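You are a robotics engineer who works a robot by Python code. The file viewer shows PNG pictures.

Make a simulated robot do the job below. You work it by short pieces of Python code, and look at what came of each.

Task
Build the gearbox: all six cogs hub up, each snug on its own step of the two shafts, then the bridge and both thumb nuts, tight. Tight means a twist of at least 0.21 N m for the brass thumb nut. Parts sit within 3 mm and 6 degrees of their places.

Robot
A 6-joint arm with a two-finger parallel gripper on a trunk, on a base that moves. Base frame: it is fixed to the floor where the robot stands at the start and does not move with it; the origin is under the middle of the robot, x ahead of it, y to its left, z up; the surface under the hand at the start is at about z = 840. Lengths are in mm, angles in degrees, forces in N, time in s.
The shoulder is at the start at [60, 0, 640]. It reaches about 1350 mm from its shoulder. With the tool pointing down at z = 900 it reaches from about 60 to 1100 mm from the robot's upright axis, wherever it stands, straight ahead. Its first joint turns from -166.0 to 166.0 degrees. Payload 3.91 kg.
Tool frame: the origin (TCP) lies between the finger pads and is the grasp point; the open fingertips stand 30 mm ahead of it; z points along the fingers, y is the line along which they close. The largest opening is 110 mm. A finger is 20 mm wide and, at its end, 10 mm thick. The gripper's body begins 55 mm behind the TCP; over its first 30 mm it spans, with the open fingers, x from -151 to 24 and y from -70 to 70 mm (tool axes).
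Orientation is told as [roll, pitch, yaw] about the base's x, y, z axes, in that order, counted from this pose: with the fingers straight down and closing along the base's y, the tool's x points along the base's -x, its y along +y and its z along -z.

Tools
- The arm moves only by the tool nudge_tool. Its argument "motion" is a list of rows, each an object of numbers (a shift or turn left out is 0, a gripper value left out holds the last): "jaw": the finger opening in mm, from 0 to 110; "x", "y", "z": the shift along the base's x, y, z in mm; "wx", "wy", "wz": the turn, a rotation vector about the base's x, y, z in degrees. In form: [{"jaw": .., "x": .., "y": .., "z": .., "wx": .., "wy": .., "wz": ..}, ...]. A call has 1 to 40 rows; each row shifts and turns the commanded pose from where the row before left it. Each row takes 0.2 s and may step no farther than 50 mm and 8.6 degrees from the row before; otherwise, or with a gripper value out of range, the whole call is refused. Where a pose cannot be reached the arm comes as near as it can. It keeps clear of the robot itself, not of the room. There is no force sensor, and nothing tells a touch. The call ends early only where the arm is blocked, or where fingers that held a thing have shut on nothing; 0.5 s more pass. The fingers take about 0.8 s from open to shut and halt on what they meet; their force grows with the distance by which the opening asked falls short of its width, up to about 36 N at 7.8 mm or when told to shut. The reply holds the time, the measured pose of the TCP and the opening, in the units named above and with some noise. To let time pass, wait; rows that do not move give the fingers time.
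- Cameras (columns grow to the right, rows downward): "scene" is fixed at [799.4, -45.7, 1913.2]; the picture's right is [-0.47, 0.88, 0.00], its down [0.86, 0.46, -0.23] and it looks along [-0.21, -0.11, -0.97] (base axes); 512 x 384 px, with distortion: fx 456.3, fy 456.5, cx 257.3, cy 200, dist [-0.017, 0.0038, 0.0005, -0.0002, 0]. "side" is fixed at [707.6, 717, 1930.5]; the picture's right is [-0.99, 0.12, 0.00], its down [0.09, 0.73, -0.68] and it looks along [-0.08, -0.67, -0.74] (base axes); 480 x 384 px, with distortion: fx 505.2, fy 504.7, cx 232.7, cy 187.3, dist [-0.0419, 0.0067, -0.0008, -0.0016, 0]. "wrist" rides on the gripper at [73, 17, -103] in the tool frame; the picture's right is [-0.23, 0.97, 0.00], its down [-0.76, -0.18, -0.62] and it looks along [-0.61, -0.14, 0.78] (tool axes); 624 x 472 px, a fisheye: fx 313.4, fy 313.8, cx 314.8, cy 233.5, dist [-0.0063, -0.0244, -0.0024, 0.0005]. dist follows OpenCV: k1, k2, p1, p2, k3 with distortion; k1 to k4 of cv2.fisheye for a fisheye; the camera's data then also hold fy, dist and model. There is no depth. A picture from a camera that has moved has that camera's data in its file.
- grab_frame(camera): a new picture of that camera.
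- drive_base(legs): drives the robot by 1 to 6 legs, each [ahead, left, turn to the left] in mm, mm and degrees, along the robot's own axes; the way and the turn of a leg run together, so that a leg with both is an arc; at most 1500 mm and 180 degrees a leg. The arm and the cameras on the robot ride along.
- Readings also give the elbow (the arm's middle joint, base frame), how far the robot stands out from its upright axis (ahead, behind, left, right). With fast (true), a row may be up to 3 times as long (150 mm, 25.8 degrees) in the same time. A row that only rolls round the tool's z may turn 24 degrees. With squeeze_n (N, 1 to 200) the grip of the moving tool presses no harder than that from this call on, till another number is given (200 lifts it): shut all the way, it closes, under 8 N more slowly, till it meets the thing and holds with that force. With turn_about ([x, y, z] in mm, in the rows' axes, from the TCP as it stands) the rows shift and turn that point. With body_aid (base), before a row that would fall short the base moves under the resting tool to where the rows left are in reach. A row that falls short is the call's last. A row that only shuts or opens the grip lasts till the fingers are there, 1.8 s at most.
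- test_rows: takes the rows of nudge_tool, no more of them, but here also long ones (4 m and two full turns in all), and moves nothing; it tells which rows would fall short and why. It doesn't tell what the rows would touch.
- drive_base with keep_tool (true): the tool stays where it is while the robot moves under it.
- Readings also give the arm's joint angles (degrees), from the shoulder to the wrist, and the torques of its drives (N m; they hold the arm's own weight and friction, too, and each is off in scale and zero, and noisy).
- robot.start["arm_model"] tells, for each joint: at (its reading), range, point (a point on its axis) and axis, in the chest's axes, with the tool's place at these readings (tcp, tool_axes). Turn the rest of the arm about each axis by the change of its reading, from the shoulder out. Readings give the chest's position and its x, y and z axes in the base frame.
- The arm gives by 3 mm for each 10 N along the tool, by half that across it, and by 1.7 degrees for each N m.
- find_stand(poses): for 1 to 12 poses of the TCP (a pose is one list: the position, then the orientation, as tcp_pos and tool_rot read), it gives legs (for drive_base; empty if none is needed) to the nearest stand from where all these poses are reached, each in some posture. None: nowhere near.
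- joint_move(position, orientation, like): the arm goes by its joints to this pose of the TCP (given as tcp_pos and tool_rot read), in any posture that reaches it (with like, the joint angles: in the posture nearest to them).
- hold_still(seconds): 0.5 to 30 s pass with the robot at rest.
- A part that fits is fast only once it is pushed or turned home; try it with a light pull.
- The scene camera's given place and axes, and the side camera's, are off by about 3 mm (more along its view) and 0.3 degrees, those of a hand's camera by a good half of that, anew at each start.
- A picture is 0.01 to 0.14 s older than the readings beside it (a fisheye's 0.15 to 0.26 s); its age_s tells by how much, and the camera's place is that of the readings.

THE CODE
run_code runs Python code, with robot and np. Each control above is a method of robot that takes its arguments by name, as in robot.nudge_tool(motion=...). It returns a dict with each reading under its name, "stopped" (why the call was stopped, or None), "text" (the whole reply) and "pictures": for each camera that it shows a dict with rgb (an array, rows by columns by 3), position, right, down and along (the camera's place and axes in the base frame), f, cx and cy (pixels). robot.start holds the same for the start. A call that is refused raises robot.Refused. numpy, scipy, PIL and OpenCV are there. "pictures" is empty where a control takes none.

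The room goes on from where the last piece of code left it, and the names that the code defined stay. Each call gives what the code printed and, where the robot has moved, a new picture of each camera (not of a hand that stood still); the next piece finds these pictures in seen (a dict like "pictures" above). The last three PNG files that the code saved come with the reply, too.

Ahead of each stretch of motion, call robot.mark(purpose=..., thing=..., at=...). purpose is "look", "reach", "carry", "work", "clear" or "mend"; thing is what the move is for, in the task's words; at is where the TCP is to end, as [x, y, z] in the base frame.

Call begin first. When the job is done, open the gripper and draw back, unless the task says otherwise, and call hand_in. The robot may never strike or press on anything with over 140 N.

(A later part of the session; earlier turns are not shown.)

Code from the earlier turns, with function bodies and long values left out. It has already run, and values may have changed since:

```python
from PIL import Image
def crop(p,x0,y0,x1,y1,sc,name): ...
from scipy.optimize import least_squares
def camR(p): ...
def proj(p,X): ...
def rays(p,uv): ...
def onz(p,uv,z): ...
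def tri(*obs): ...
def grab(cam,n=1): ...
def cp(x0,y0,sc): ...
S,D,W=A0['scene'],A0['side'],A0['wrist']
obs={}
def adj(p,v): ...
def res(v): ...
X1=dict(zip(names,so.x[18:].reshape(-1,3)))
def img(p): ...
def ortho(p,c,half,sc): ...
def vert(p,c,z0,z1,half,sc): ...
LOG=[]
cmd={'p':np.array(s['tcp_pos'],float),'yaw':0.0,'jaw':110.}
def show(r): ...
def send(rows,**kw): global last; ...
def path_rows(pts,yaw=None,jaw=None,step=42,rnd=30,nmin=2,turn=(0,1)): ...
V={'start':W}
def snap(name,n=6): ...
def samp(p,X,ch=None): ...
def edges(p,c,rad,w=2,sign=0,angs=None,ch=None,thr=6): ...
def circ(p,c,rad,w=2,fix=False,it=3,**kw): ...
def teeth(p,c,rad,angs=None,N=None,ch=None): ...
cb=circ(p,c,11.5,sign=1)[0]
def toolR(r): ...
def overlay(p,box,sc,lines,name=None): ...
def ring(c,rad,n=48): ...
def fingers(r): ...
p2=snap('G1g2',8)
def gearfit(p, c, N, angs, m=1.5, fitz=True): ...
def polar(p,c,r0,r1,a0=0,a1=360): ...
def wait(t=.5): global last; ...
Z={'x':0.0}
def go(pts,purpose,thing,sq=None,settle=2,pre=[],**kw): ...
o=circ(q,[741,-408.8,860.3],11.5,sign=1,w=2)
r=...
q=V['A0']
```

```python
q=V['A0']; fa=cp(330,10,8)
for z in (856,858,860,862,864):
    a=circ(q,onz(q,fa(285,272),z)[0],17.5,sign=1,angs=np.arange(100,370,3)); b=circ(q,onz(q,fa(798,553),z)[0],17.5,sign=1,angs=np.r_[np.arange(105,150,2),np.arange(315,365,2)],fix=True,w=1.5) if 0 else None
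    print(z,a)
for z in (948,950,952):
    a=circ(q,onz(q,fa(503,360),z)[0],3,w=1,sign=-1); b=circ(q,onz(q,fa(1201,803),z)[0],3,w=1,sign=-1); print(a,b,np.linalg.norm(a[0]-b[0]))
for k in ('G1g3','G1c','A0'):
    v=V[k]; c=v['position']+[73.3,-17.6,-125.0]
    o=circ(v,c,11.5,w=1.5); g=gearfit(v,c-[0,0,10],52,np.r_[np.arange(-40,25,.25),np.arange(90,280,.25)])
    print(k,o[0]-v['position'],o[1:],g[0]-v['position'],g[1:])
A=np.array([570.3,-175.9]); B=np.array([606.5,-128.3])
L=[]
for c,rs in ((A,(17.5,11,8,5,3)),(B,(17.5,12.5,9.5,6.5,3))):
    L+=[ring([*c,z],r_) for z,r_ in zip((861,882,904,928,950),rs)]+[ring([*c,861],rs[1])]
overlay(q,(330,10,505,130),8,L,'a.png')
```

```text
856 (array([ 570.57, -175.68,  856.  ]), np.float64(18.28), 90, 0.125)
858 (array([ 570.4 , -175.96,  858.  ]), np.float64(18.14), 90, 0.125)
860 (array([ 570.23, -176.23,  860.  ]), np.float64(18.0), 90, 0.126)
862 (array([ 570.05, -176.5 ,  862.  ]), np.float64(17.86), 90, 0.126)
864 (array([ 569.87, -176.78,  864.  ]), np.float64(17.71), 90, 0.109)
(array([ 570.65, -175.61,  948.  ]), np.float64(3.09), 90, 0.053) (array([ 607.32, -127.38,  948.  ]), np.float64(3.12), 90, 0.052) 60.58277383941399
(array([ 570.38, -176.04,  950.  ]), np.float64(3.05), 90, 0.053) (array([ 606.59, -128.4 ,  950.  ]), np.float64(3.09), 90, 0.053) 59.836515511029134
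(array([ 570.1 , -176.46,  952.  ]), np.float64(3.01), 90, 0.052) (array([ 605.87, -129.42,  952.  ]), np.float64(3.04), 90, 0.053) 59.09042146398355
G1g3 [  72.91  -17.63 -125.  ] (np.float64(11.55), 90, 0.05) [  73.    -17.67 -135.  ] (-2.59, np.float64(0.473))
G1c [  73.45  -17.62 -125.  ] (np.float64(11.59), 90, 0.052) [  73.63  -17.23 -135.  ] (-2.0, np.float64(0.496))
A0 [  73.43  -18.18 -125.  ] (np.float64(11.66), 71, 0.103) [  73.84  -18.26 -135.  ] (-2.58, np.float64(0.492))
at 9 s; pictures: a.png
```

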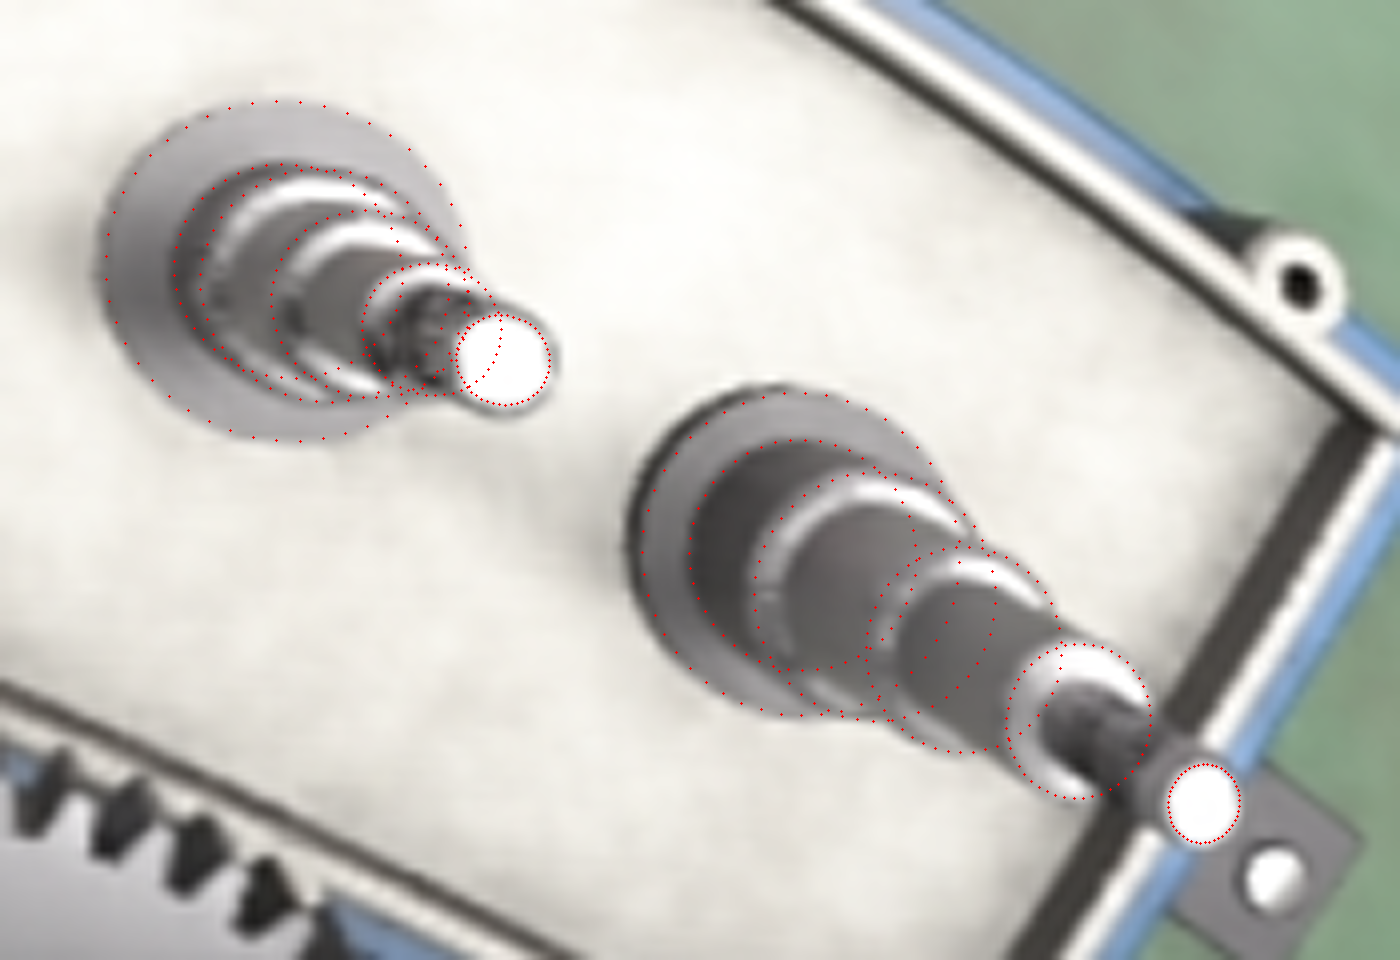

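```python
A=np.array([570.35,-176.05]); B=np.array([606.7,-128.25]); ZT=949.6
r=go([[570.35,-175.55,1003],[570.35,-175.55,968]],'carry','largest cog',step=25,rnd=10)
q=snap('A1',8)
c=q['position']+[73.4,-18.2,-125.0]
o=circ(q,c,11.55,w=1.5); g=gearfit(q,c-[0,0,10],52,np.r_[np.arange(-40,25,.25),np.arange(90,280,.25)]); print(o,g)
t=circ(q,[*A,ZT],3,w=1.5,sign=-1); print(t)
overlay(q,(220,50,440,260),6,[ring(o[0],o[1]),ring(t[0],t[1])],'a.png')
```

```text
t 11.2 tcp [569.0, -173.7, 970.1] rot [0.1, 0.2, -0.1] w 38.5 stop None | cmd [ 570.35 -175.55  968.  ] 0.0
   q [18.9, -5.5, 0.0, 106.3, 0.0, 79.2, -18.9] tau [-1.22, -20.4, -0.5, -25.25, -0.13, -0.16, -0.17]
A1 cam [ 497.  -155.8 1073.8] [0.6039, -0.1387, -0.785]
(array([ 570.6 , -173.58,  948.8 ]), np.float64(11.62), 85, 0.143) (array([ 570.21, -174.49,  938.8 ]), 3.13, np.float64(0.387))
(array([ 569.95, -175.79,  949.6 ]), np.float64(3.08), 90, 0.096)
at 11 s; pictures: scene, wrist, side, a.png
```

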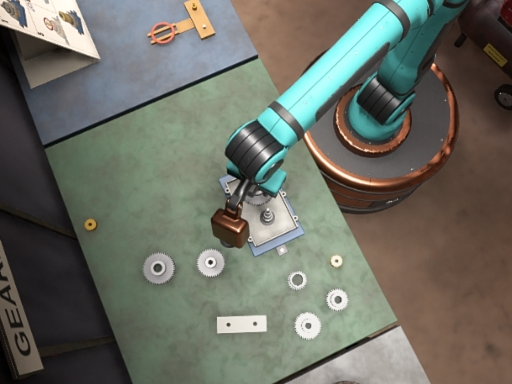

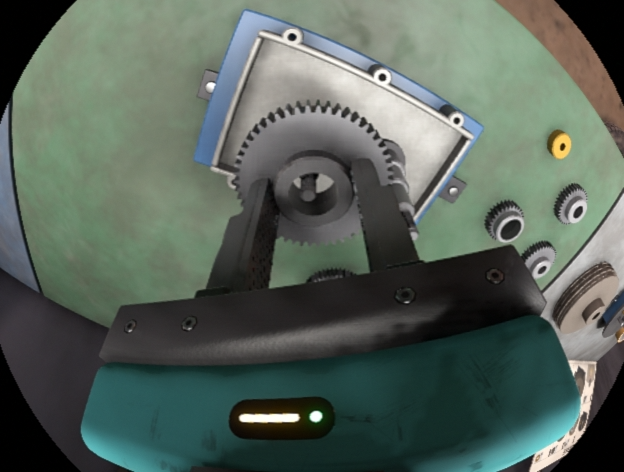

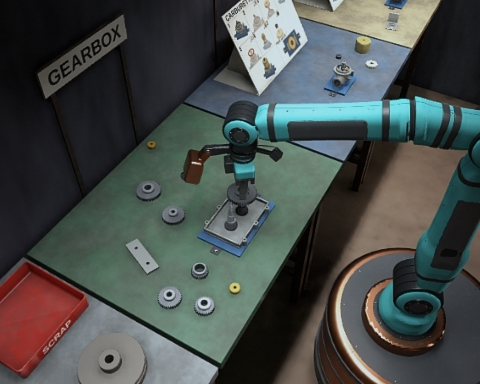

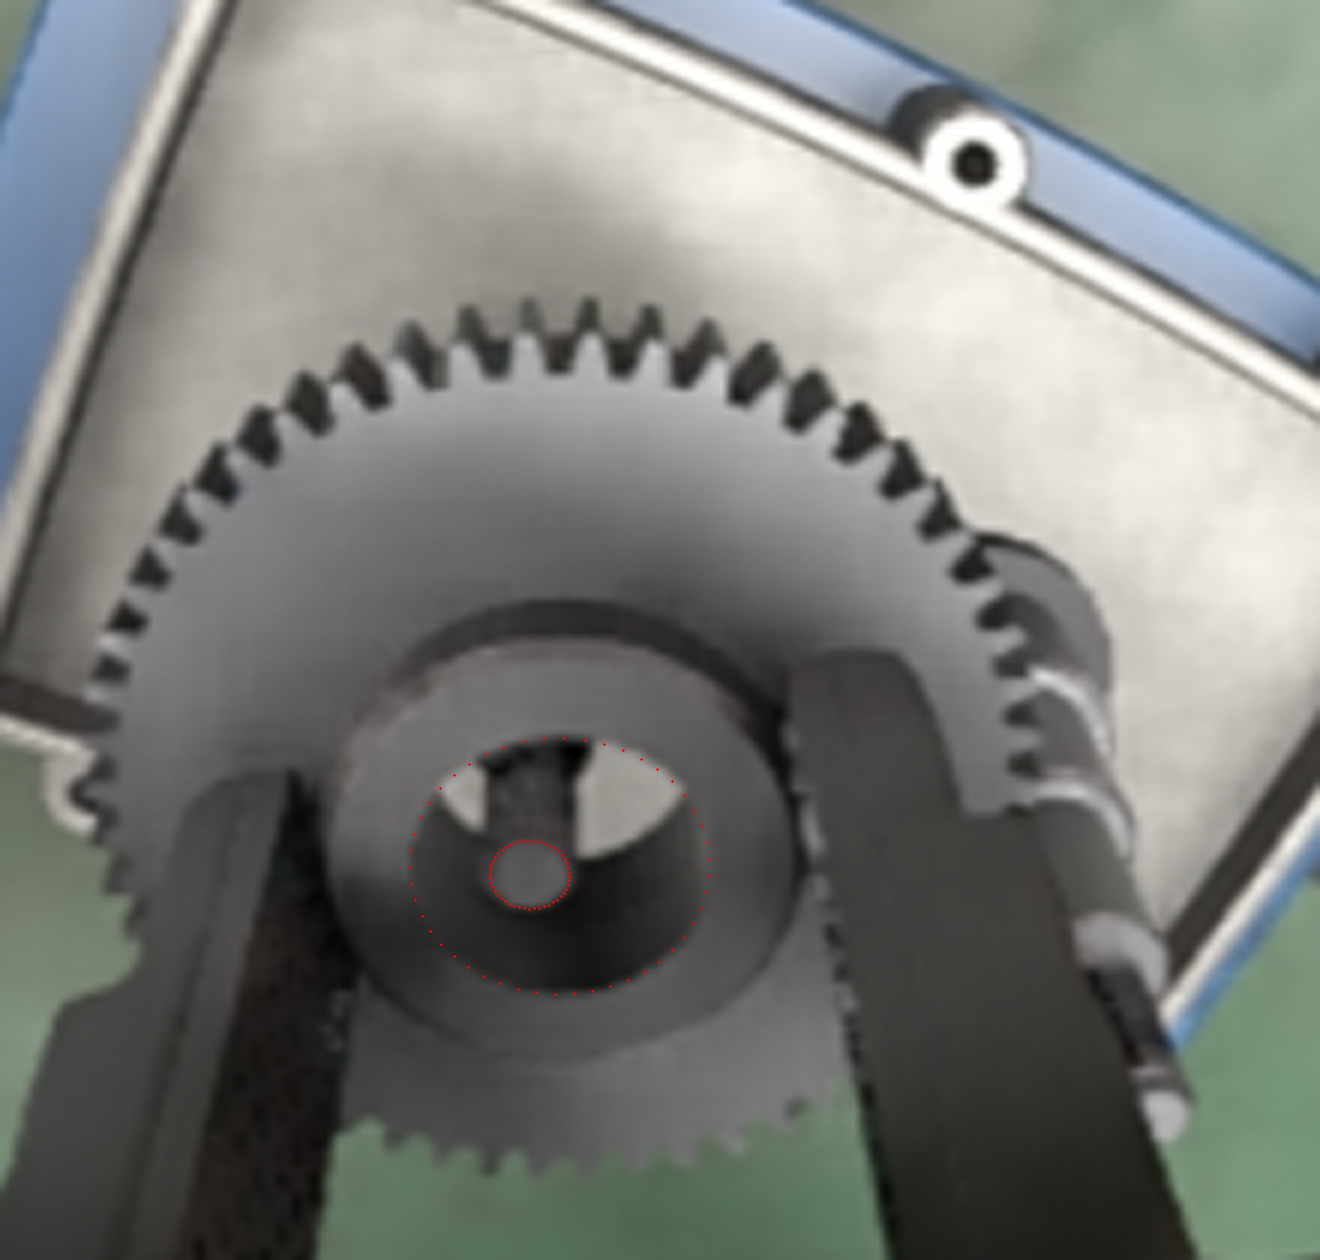

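```python
def bosses(q,ks=('b1','b2','b3')):
    o={}
    for k in ks:
        u=proj(q,X1[k])[0]
        if u[1]<4 or u[0]>600: continue
        try: c=circ(q,[X1[k][0],X1[k][1],868.9],2.55,w=1.8,sign=1)
        except Exception: continue
        if c[2]>70 and c[3]<.12: o[k]=c[0][:2]
    return o
print(bosses(V['A1']))
r=go([[569.9,-177.6,927]],'carry','largest cog',step=18)
q=snap('A2',8); print(bosses(q))
c=q['position']+[73.5,-17.9,-125.0]
o=circ(q,c,11.55,w=1.2); print(o)
t=circ(q,[*A,ZT],3,w=1.5,sign=-1); print(t)
overlay(q,(220,50,440,300),5,[ring(o[0],o[1]),ring(t[0],t[1]),ring([*A,904],8),ring([*A,928],5)],'a.png')
```

```text
{'b1': array([ 500.97, -171.  ]), 'b2': array([ 539.09, -120.58]), 'b3': array([577.3 , -70.12])}
t 12.7 tcp [568.9, -176.2, 929.3] rot [0.1, 0.2, -0.1] w 38.5 stop None | cmd [ 569.9 -177.6  927. ] 0.0
   q [19.2, -4.9, 0.0, 110.0, 0.0, 74.9, -19.2] tau [-1.76, -20.42, -0.39, -25.02, -0.27, -0.12, -0.15]
A2 cam [ 496.1 -160.2 1032.7] [0.6043, -0.1405, -0.7843]
{'b1': array([ 501.28, -172.35]), 'b2': array([ 539.53, -121.71]), 'b3': array([577.79, -71.05])}
(array([ 569.86, -178.2 ,  907.7 ]), np.float64(11.59), 87, 0.098)
(array([ 570.29, -176.59,  949.6 ]), np.float64(4.36), 20, 0.024)
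at 13 s; pictures: scene, wrist, side, a.png
```

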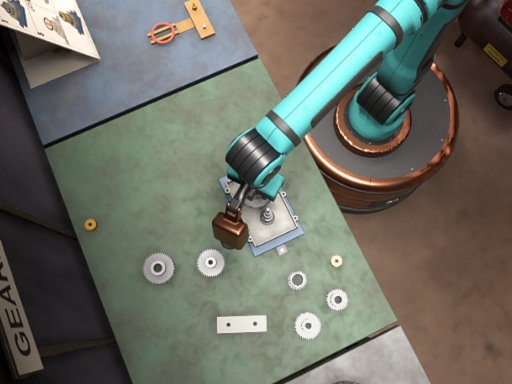

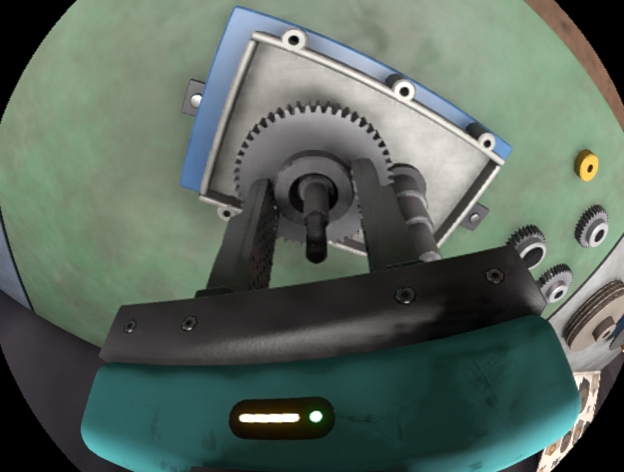

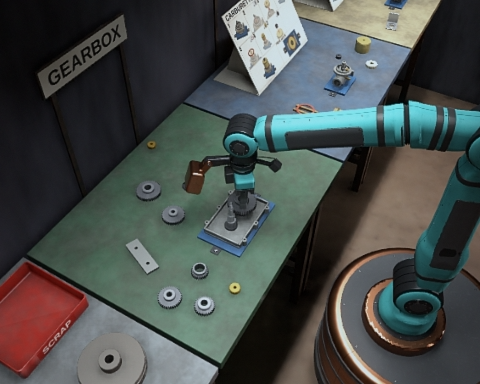

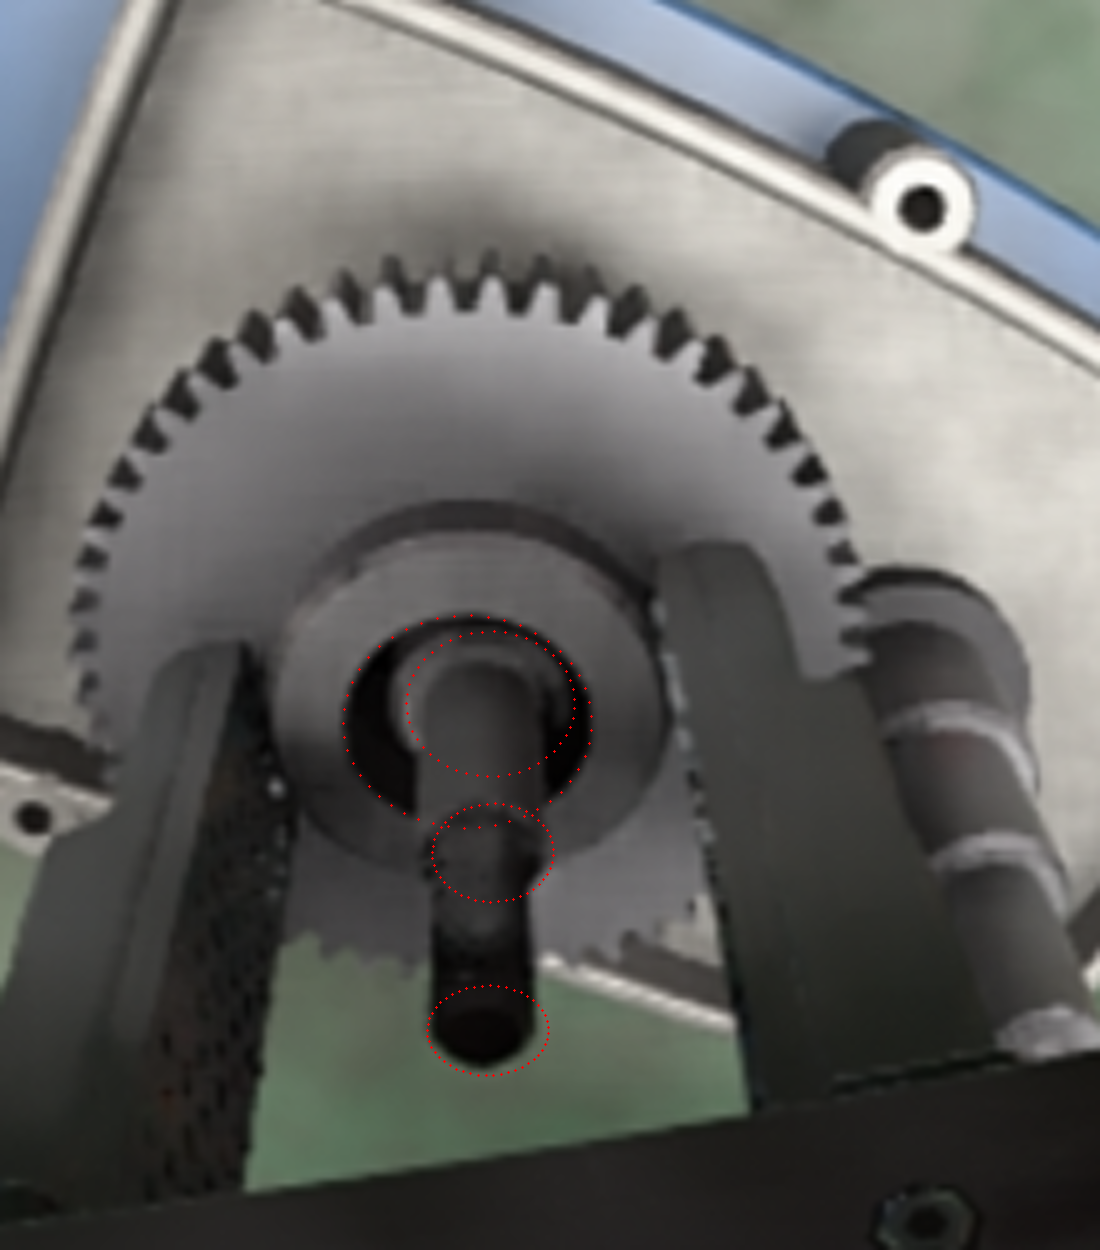

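```python
def housing(h):
    cx,cy,th,sp,w,zb,zt,zf=h; u=np.array([np.cos(th),np.sin(th),0]); n=np.array([-np.sin(th),np.cos(th),0]); c=np.array([cx,cy,0]); z=np.array([0,0,1.])
    o={'b%d'%(i+1):c+u*sp*(i%3-1)+n*w*(1 if i<3 else -1)+z*zb for i in range(6)}
    o.update(tipA=c-30*u+z*zt,tipB=c+30*u+z*zt,flA=c-30*u+z*zf); return o
ALLB=['b%d'%i for i in range(1,7)]
def bobs(q,ks=ALLB): return {k:proj(q,[*c,868.9])[0] for k,c in bosses(q,ks).items()}
O={'start':bobs(W,ALLB[:5]),'A0':bobs(V['A0'],['b3','b4','b6']),'A1':bobs(V['A1'],ALLB[:3]),'A2':bobs(V['A2'],ALLB[:4])}
O['start'].update(tipA=obs['tipA'][2],tipB=obs['tipB'][2])
O['A0'].update(tipA=proj(V['A0'],[570.38,-176.04,950])[0],tipB=proj(V['A0'],[606.59,-128.4,950])[0],flA=proj(V['A0'],[570.3,-176.1,860])[0])
O['A1'].update(tipA=proj(V['A1'],[569.95,-175.79,949.6])[0],tipB=cp(220,50,6)(1163,1116))
vn=list(O)
def res(v):
    H=housing(v[:8]); o=[]
    for i,n in enumerate(vn):
        d=v[8+6*i:14+6*i]; c=adj(V[n],d); o+=list(d/[.7,.7,.7,.15,.15,.15])
        for k,u in O[n].items(): o+=list((proj(c,H[k])[0]-u)/(.3 if n=='start' and k[0]=='t' else .15))
    o.append((v[7]-860.5)/1)
    return np.array(o)
so=least_squares(res,np.r_[588.4,-152.2,np.radians(53),63.5,58,868.9,949.6,860.5,np.zeros(6*len(vn))]); print(so.cost,len(so.fun),so.x[:8],np.degrees(so.x[2])); print(so.x[8:].reshape(-1,6)); print({n:list(O[n]) for n in O}); print(so.fun)
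```

```text
213.22223315946627 65 [ 588.13 -151.01    0.93   66.4    59.43  859.25  949.58  865.33] 52.99964555730218
[[-0.1   0.53 -1.2  -0.31 -0.14 -0.21]
 [-1.16 -2.16  0.36  0.4  -0.75 -0.35]
 [-1.62  2.27  1.04 -1.01 -0.9  -0.83]
 [ 2.87 -2.1   1.66 -0.39 -0.46 -0.21]]
{'start': ['b2', 'b4', 'b5', 'tipA', 'tipB'], 'A0': ['b3', 'b4', 'b6', 'tipA', 'tipB', 'flA'], 'A1': ['b1', 'b2', 'b3', 'tipA', 'tipB'], 'A2': ['b1', 'b2', 'b3', 'b4']}
[-0.14  0.76 -1.72 -2.09 -0.91 -1.41  0.7  -1.04 -2.67 -1.36  1.98 -0.15 -0.29  1.97  0.62  2.56 -1.65 -3.09  0.51  2.66 -5.01 -2.32  0.33  4.59
 -0.08  0.29  5.2  -0.31 -0.24  0.03 -1.86 -1.58 -2.49 -2.07 -2.31  3.24  1.48 -6.72 -6.02 -5.52  3.18  1.41  3.28 -0.6  -0.32 -5.29 -1.48  1.92
 -3.14  1.01  4.1  -3.    2.38 -2.6  -3.05 -1.38 -0.69 -0.65  0.68  0.57 -0.8   0.23  1.33 -0.63  4.83]
at 13 s; pictures: none, as the robot has not moved
```

```python
def housing(h):
    cx,cy,th,sp,w,zb,zt,zf,off=h; u=np.array([np.cos(th),np.sin(th),0]); n=np.array([-np.sin(th),np.cos(th),0]); c=np.array([cx,cy,0]); z=np.array([0,0,1.])
    o={'b%d'%(i+1):c+u*(off+sp*(i%3-1))+n*w*(1 if i<3 else -1)+z*zb for i in range(6)}
    o.update(tipA=c-30*u+z*zt,tipB=c+30*u+z*zt,flA=c-30*u+z*zf); return o
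def res(v):
    H=housing(v[:9]); o=[]; m=v[9:15]; o+=list(m/[.01,.01,.01,.2,.2,.2])
    for i,n in enumerate(vn):
        d=v[15+6*i:21+6*i]; c=adj(V[n],d+m); o+=list(d/[.6,.6,.6,.12,.12,.12])
        for k,u in O[n].items(): o+=list((proj(c,H[k])[0]-u)/(.3 if n=='start' and k[0]=='t' else .15))
    o.append((v[7]-860.5)/1)
    return np.array(o)
so=least_squares(res,np.r_[588.4,-152.2,np.radians(53),63.5,58,868.9,949.6,860.5,-3.7,np.zeros(6+6*len(vn))]); print(so.cost,len(so.fun),so.x[:9],np.degrees(so.x[2])); print(so.x[9:].reshape(-1,6)); print(so.fun)
HP=so.x[:9]; H=housing(HP); MNT=so.x[9:15]; A=H['tipA'][:2]; B=H['tipB'][:2]; ZT=HP[6]; print(A,B,ZT)
def loc(q,ks=ALLB[:3],extra={}):
    ob=bobs(q,ks); ob.update(extra)
    def f(d):
        c=adj(q,d+MNT); return np.r_[d/[.6,.6,.6,.12,.12,.12],np.concatenate([(proj(c,H[k])[0]-u)/.15 for k,u in ob.items()])]
    o=least_squares(f,np.zeros(6)); print('loc',list(ob),'d',o.x,'cost',round(o.cost,1)); return adj(q,o.x+MNT)
for i,n in enumerate(vn[1:]):
    v=adj(V[n],so.x[21+6*i:27+6*i]+MNT)
    o=circ(v,v['position']+[73.5,-17.9,-125.0],11.55,w=1.2); print(n,o,o[0]-v['position'],'cog-cmd',o[0]-v['r']['cmd']['p'],'cog-tcp',o[0]-v['r']['tcp_pos'])
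overlay(v,(250,130,380,280),8,[ring(o[0],o[1]),ring([*A,ZT],3),ring([*A,904],8),ring([*A,928],5)],'a.png')
```

```text
22.57282810824841 71 [ 588.22 -152.01    0.92   63.7    57.72  868.27  950.02  860.97   -4.  ] 52.96026177751948
[[-0.   -0.    0.   -0.   -0.14 -0.03]
 [ 0.18 -0.14  0.38 -0.11  0.01 -0.08]
 [-0.45 -0.27 -0.21  0.09 -0.1   0.09]
 [-0.53  0.57 -0.08 -0.01  0.04 -0.09]
 [ 0.8  -0.26  0.03  0.03 -0.    0.06]]
[-0.   -0.    0.   -0.   -0.72 -0.15  0.3  -0.24  0.64 -0.89  0.08 -0.69 -1.05  1.19  0.46 -0.91  0.46 -1.43 -0.56  0.42  0.77  1.63 -0.75 -0.46
 -0.35  0.71 -0.86  0.77 -0.33 -0.2   0.36  0.09  0.67  0.76 -0.24 -0.21 -0.12 -0.07 -0.25 -0.26 -0.88  0.96 -0.13 -0.06  0.35 -0.71 -1.33  0.42
  0.45  0.13  0.73 -1.11  1.8  -1.74 -1.89  2.36  1.34 -0.44  0.06  0.24 -0.01  0.54  0.09 -1.29  0.05 -0.05 -1.05  0.43  0.91  0.95  0.47]
[ 570.14 -175.95] [ 606.29 -128.06] 950.0240464589342
A0 (array([ 621.98, -228.31,  984.89]), np.float64(11.66), 70, 0.107) [  73.82  -17.65 -125.  ] cog-cmd [ -0.02  -0.31 -20.11] cog-tcp [  0.48  -0.21 -20.81]
A1 (array([ 570.91, -173.87,  949.21]), np.float64(11.63), 85, 0.144) [  73.64  -17.47 -125.  ] cog-cmd [  0.56   1.68 -18.79] cog-tcp [  1.91  -0.17 -20.89]
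A2 (array([ 570.03, -177.04,  907.51]), np.float64(11.59), 87, 0.093) [  73.93  -17.67 -125.  ] cog-cmd [  0.13   0.56 -19.49] cog-tcp [  1.13  -0.84 -21.79]
at 13 s; pictures: a.png
```

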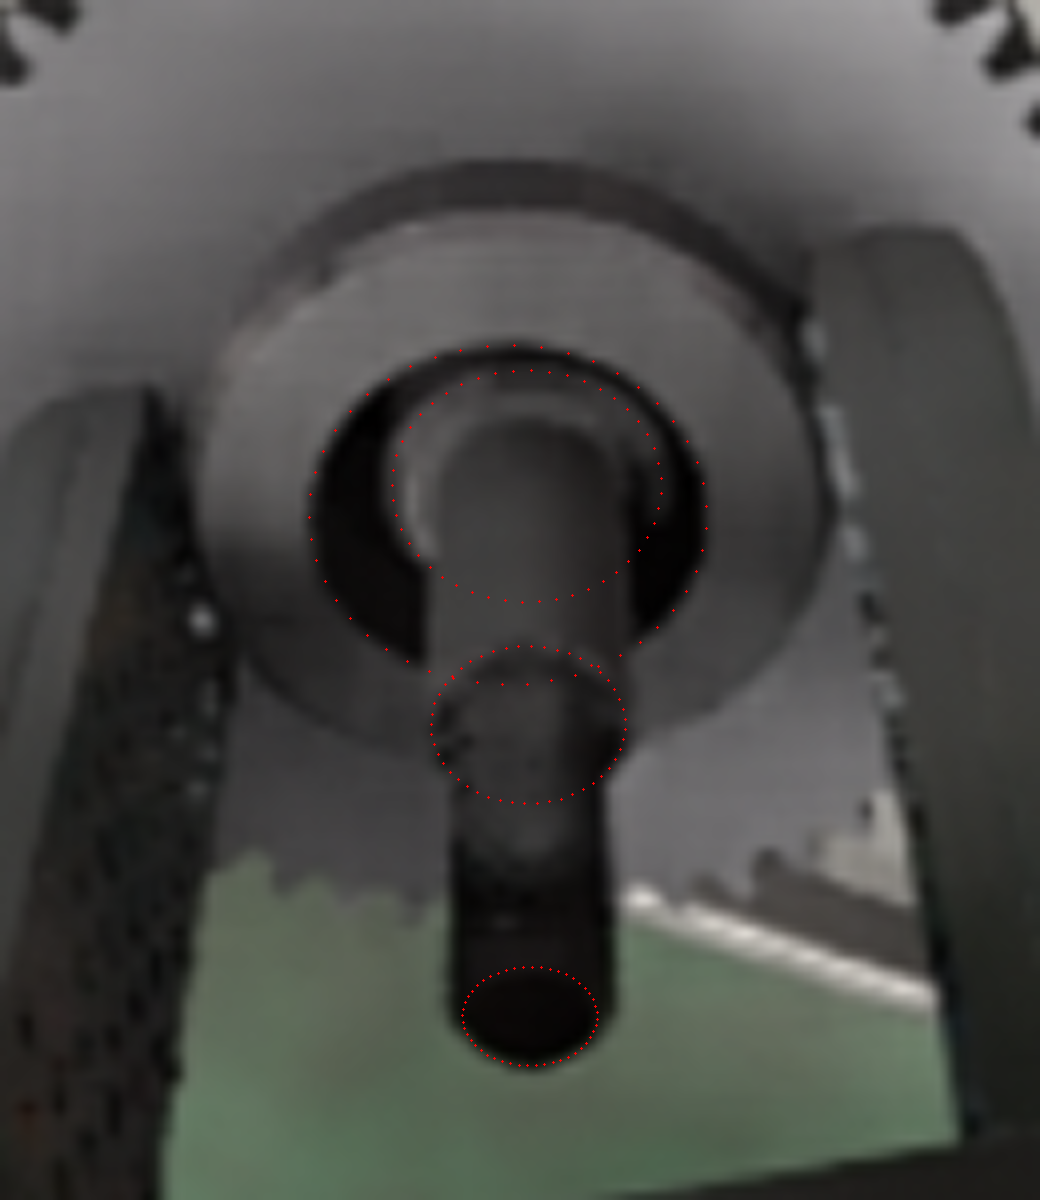

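```python
robot.mark(purpose='carry',thing='largest cog',at=[570,-176,913])
r=send([{'y':.9,'x':.1,'z':-1},{'z':-3},{'z':-3},{'z':-3},{'z':-3},Z,Z])
def heldcog(q,rb,dz=125,w=1.2):
    o=circ(q,q['position']+np.array([73.8,-17.6,-dz]),rb,w=w); print('cog',o,'rel',o[0]-q['position'],'cog-cmd',o[0]-cmd['p']); return o
q=loc(snap('A3')); o=heldcog(q,11.6)
overlay(q,(220,90,440,320),5,[ring(o[0],o[1]),ring([*A,904],8.4),ring([*A,928],5.4)],'a.png')
```

```text
t 14.1 tcp [567.7, -175.9, 916.7] rot [0.1, 0.2, -0.1] w 38.5 stop None | cmd [ 570.  -176.7  914. ] 0.0
   q [19.1, -4.7, 0.0, 111.2, 0.0, 73.5, -19.1] tau [-1.31, -21.15, -0.28, -25.05, -0.2, -0.11, -0.15]
A3 cam [ 496.7 -157.3 1018.9] [0.6045, -0.1401, -0.7842]
loc ['b1', 'b2', 'b3'] d [-0.75  0.12 -0.69 -0.03  0.06  0.07] cost 2.2
cog (array([ 569.97, -175.66,  894.52]), np.float64(11.58), 71, 0.096) rel [  73.77  -17.7  -125.  ] cog-cmd [ -0.03   1.04 -19.48]
at 14 s; pictures: scene, wrist, side, a.png
```

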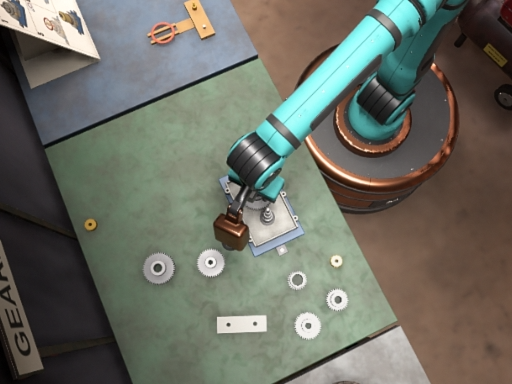

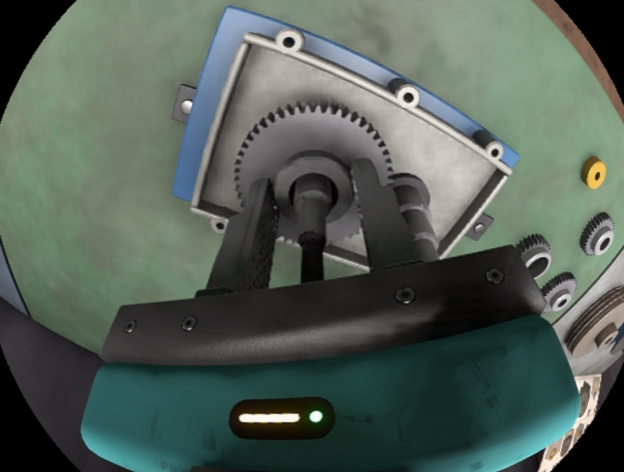

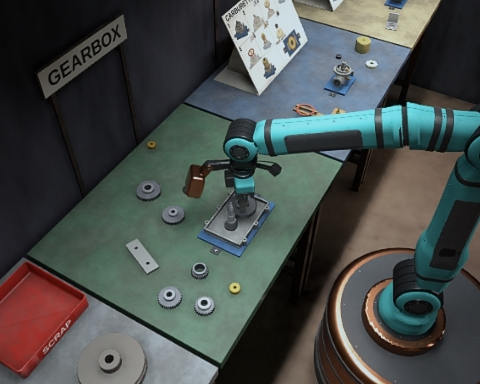

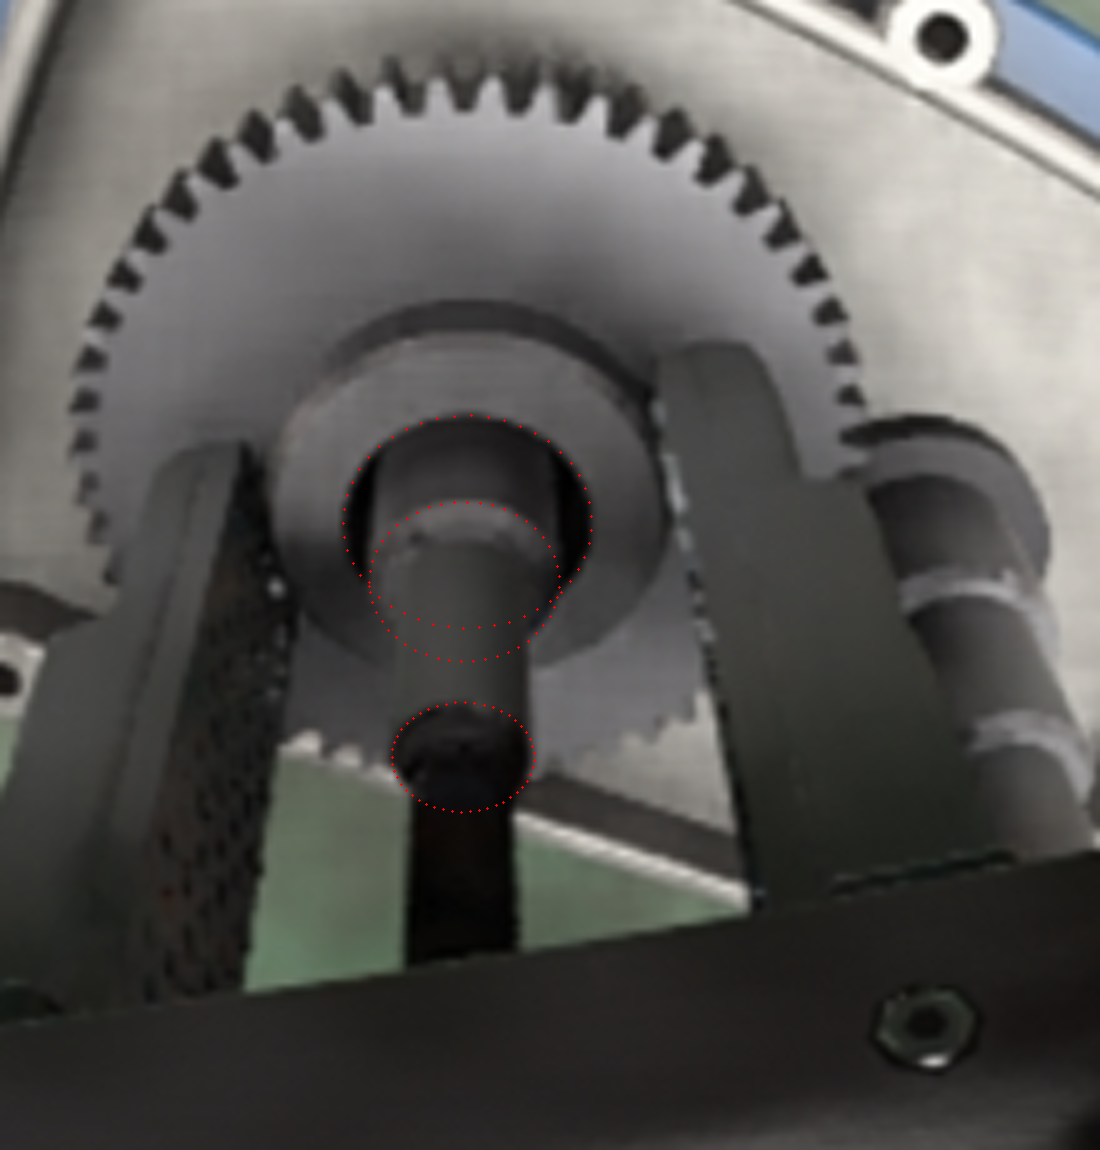

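```python
robot.mark(purpose='work',thing='largest cog',at=[570,-176,900])
r=send([{'z':-4},{'z':-5},{'z':-3.5},{'z':-2},{'z':-1.5},Z,Z])
q=loc(snap('A4')); o=heldcog(q,11.6)
overlay(q,(220,90,440,320),5,[ring(o[0],o[1]),ring([*A,904],8.4),ring([*A,928],5.4)],'a.png')
```

```text
t 15.6 tcp [568.4, -174.9, 906.7] rot [0.0, 0.2, -0.1] w 38.5 stop None | cmd [ 570.  -176.7  898. ] 0.0
   q [19.0, -4.4, 0.0, 112.0, 0.0, 72.5, -19.0] tau [-3.06, -13.06, -0.31, -17.68, 0.32, -0.55, -0.13]
A4 cam [ 496.  -158.2 1009.8] [0.6045, -0.1406, -0.7841]
loc ['b1', 'b2', 'b3'] d [ 0.36  0.09  0.43 -0.01  0.06  0.02] cost 1.5
cog (array([ 570.1 , -175.78,  884.52]), np.float64(11.68), 68, 0.074) rel [  73.7   -17.85 -125.  ] cog-cmd [  0.1    0.92 -13.48]
at 16 s; pictures: scene, wrist, side, a.png
```

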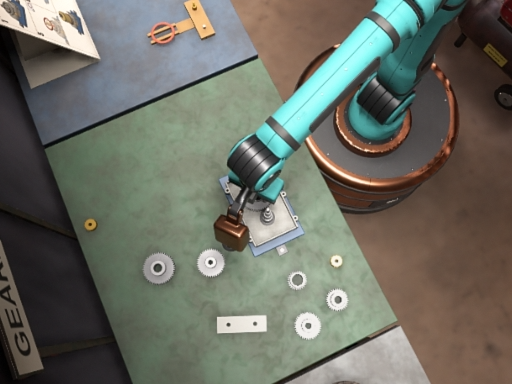

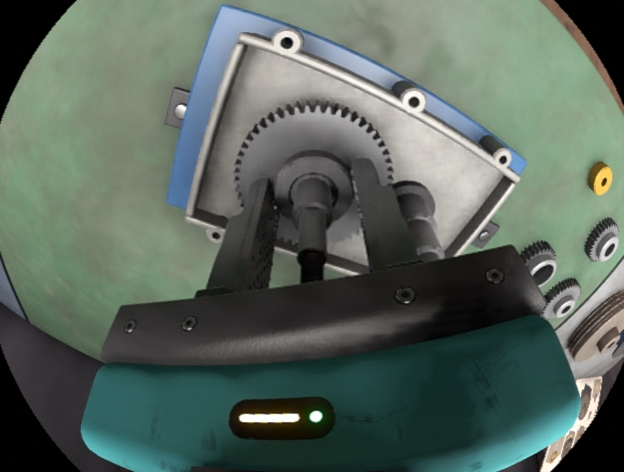

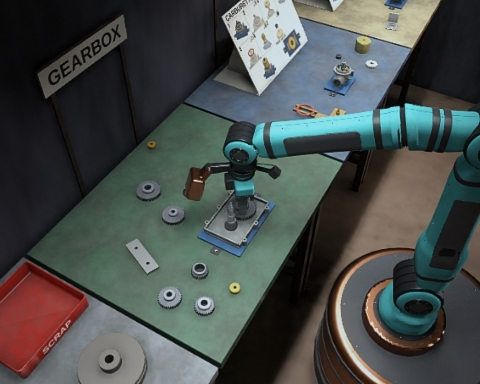

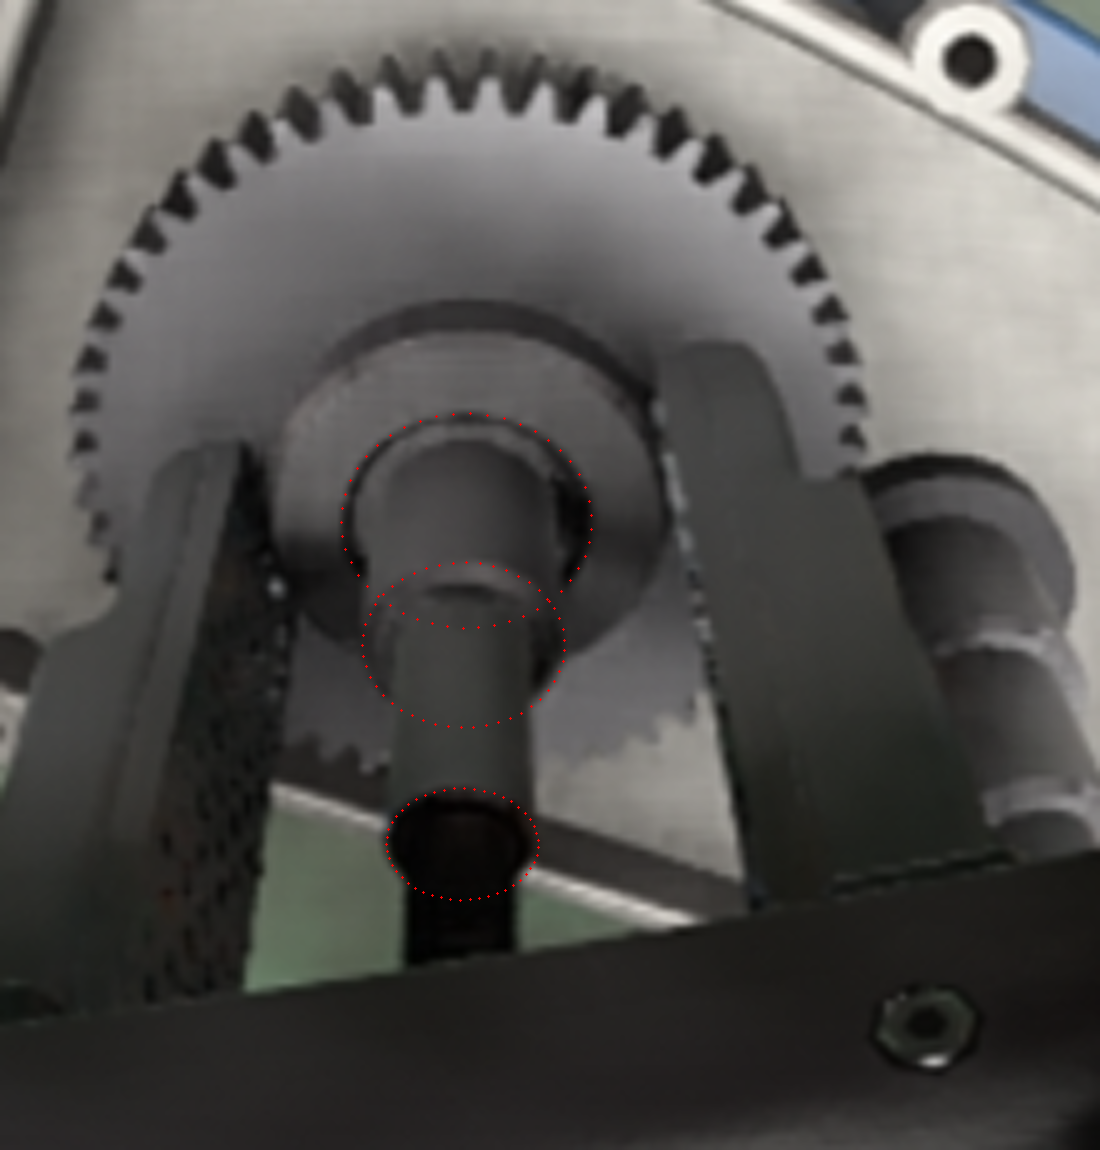

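```python
v=adj(V['A0'],so.x[21:27]+MNT); VA0=v
c=np.array([621.98,-228.31,984.89])
for h in (19,20,21,22,23,24):
    E=edges(v,c-[0,0,h],11.6,w=2.5,sign=-1,angs=np.arange(-50,25,3)); print(h,np.median(np.hypot(*(E[:,:2]-c[:2]).T)))
for z in (860,861,862,863,864):
    out=[]
    for vv,an in ((q,np.arange(170,215,3)),(v,np.arange(150,330,4))):
        E=edges(vv,[*B,z],12.7,w=2,sign=1,angs=an,thr=3); out.append(np.median(np.hypot(*(E[:,:2]-B).T)))
    E=edges(v,[*A,z],11.3,w=1.5,sign=1,angs=np.arange(150,330,4)); out.append(np.median(np.hypot(*(E[:,:2]-A).T)))
    print(z,np.array(out))
L=[ring([*B,z],r_,90) for z,r_ in ((862,17.8),(862,12.8),(883,12.8),(884,9.8),(905,9.8),(906,6.8))]
overlay(q,(370,165,460,270),11,L,'a.png')
```

```text
19 10.350000000000044
20 10.900000000000027
21 11.450000000000088
22 12.05
23 12.600000000000025
24 13.150000000000096
860 [11.45 12.4  11.2 ]
861 [12.1  12.6  11.25]
862 [12.75 12.8  11.3 ]
863 [13.45 13.05 11.35]
864 [14.1 13.3 11.4]
at 16 s; pictures: a.png
```

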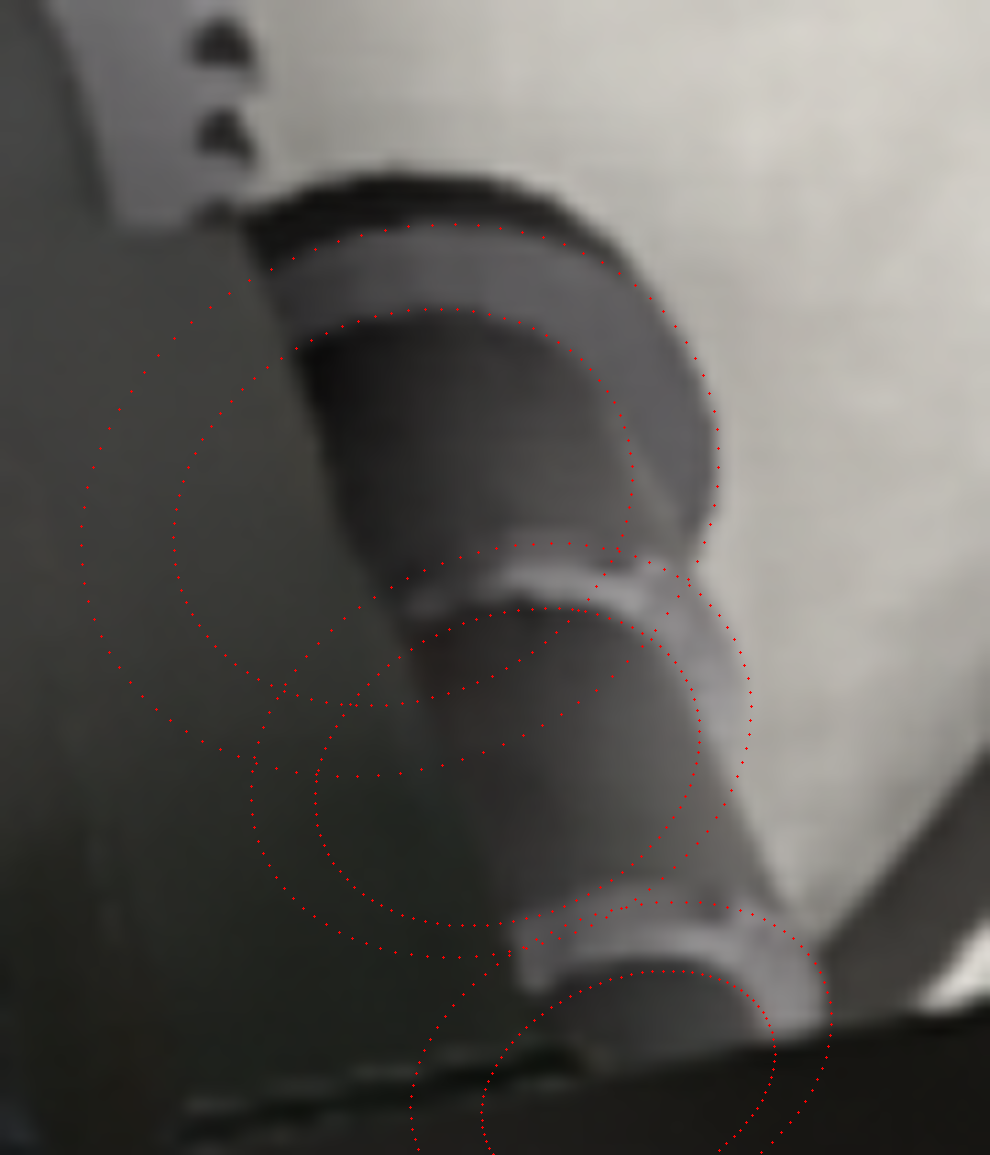

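```python
def release(thing,relief,jaw,top=1000):
    robot.mark(purpose='clear',thing=thing,at=[float(cmd['p'][0]),float(cmd['p'][1]),float(cmd['p'][2]+relief)])
    return send([{'z':relief},{'jaw':jaw}])
release('largest cog',5.5,54)
r=go([[570,-176.7,1012],[660,-57,1000],[701,-3,930]],'reach','small cog with the widest bore',rnd=22)
q=adj(snap('G4h'),MNT)
o=circ(q,[701,-2.5,860.3],13,w=3,sign=1); print(o,circ(q,o[0],17,w=2,sign=-1),teeth(q,o[0]-[0,0,10],21))
print('rel',o[0]-q['position'])
overlay(q,(230,70,420,230),6,[ring(o[0],o[1])],'a.png')
```

```text
t 16.3 tcp [567.5, -174.4, 905.6] rot [0.0, 0.2, -0.1] w 54.3 stop None | cmd [ 570.  -176.7  903.5] 0.0
   q [19.0, -4.4, 0.0, 112.1, 0.0, 72.4, -19.0] tau [-0.94, -18.48, -0.51, -21.09, -0.21, 0.07, -0.13]
t 19.9 tcp [700.4, -1.6, 930.8] rot [0.1, 0.0, -0.2] w 54.5 stop None | cmd [701.  -3. 930.] 0.0
   q [0.1, 4.6, 0.0, 99.4, 0.1, 75.8, 0.0] tau [-1.11, -28.1, -0.57, -23.12, -0.28, -0.03, -0.18]
G4h cam [ 628.3   17.6 1034.6] [0.6056, -0.1414, -0.7832]
(array([702.9 ,   0.36, 860.3 ]), np.float64(13.1), 90, 0.066) (array([702.05,   0.5 , 860.3 ]), np.float64(16.97), 79, 0.133) (28, -2.3, 9.3)
rel [  74.6   -17.24 -174.3 ]
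at 20 s; pictures: scene, wrist, side, a.png
```

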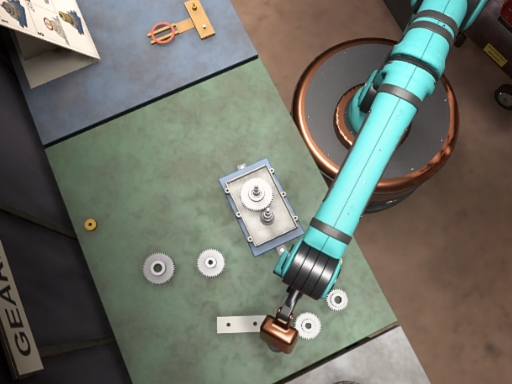

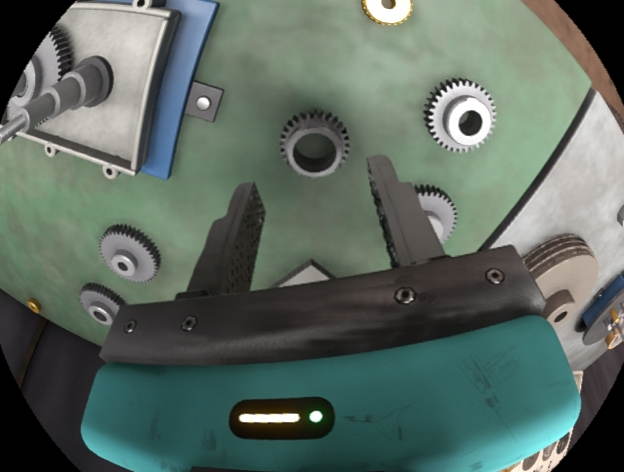

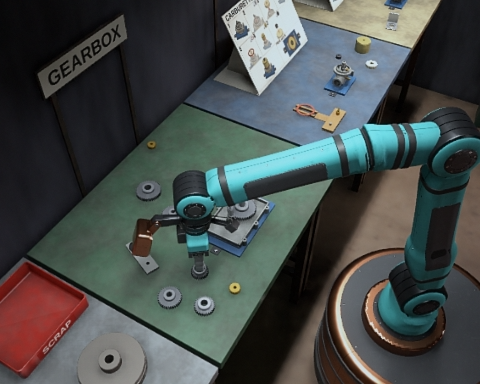

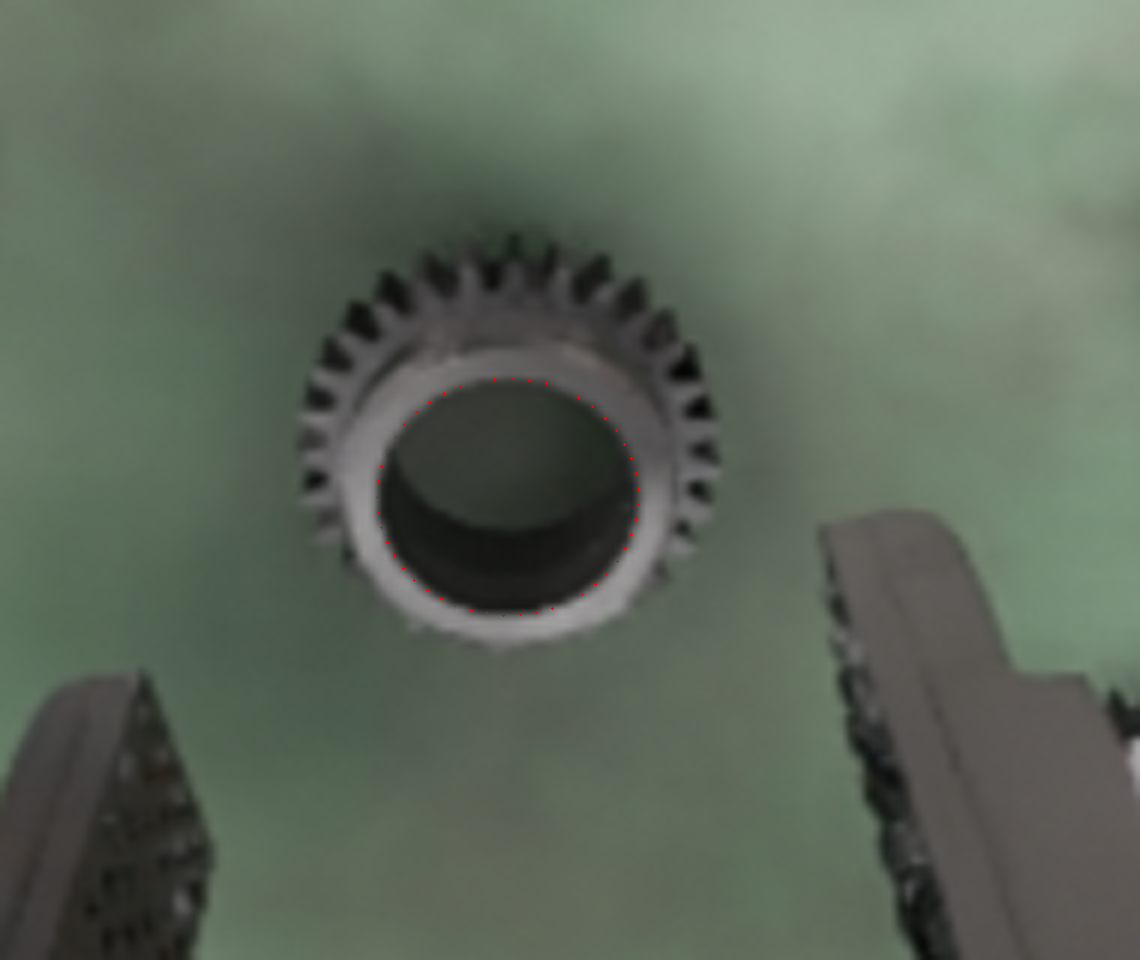

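```python
def pick(rel,thing,prejaw,dz=125):
    t=cmd['p']+rel-[73.3,-17.6,-dz]
    robot.mark(purpose='reach',thing=thing,at=[float(x) for x in t])
    return send(path_rows([t],step=20,jaw=prejaw)+[Z,{'jaw':0},Z])
r=pick(o[0]-q['position'],'small cog with the widest bore',48)
q=adj(snap('G4c'),MNT); o=heldcog(q,13.1,w=2)
print(teeth(q,o[0]-[0,0,10],21,angs=np.arange(110,250,.25),N=28))
overlay(q,(240,110,400,250),7,[ring(o[0],o[1]),ring(o[0]-[0,0,10],22.5)],'a.png')
```

```text
t 22.1 tcp [699.9, -1.4, 882.2] rot [0.0, 0.2, -0.1] w 33.5 stop None | cmd [702.3   -2.64 880.7 ] 0.0
   q [0.1, 5.7, 0.0, 103.4, 0.0, 70.9, -0.1] tau [-0.99, -28.89, -0.57, -21.45, -0.17, 0.06, -0.17]
G4c cam [629.1  16.5 986. ] [0.6046, -0.1422, -0.7837]
cog (array([702.93,  -1.45, 861.  ]), np.float64(13.15), 90, 0.051) rel [  73.83  -17.95 -125.  ] cog-cmd [  0.63   1.19 -19.7 ]
(28, -2.34, 9.6)
at 22 s; pictures: scene, wrist, side, a.png
```

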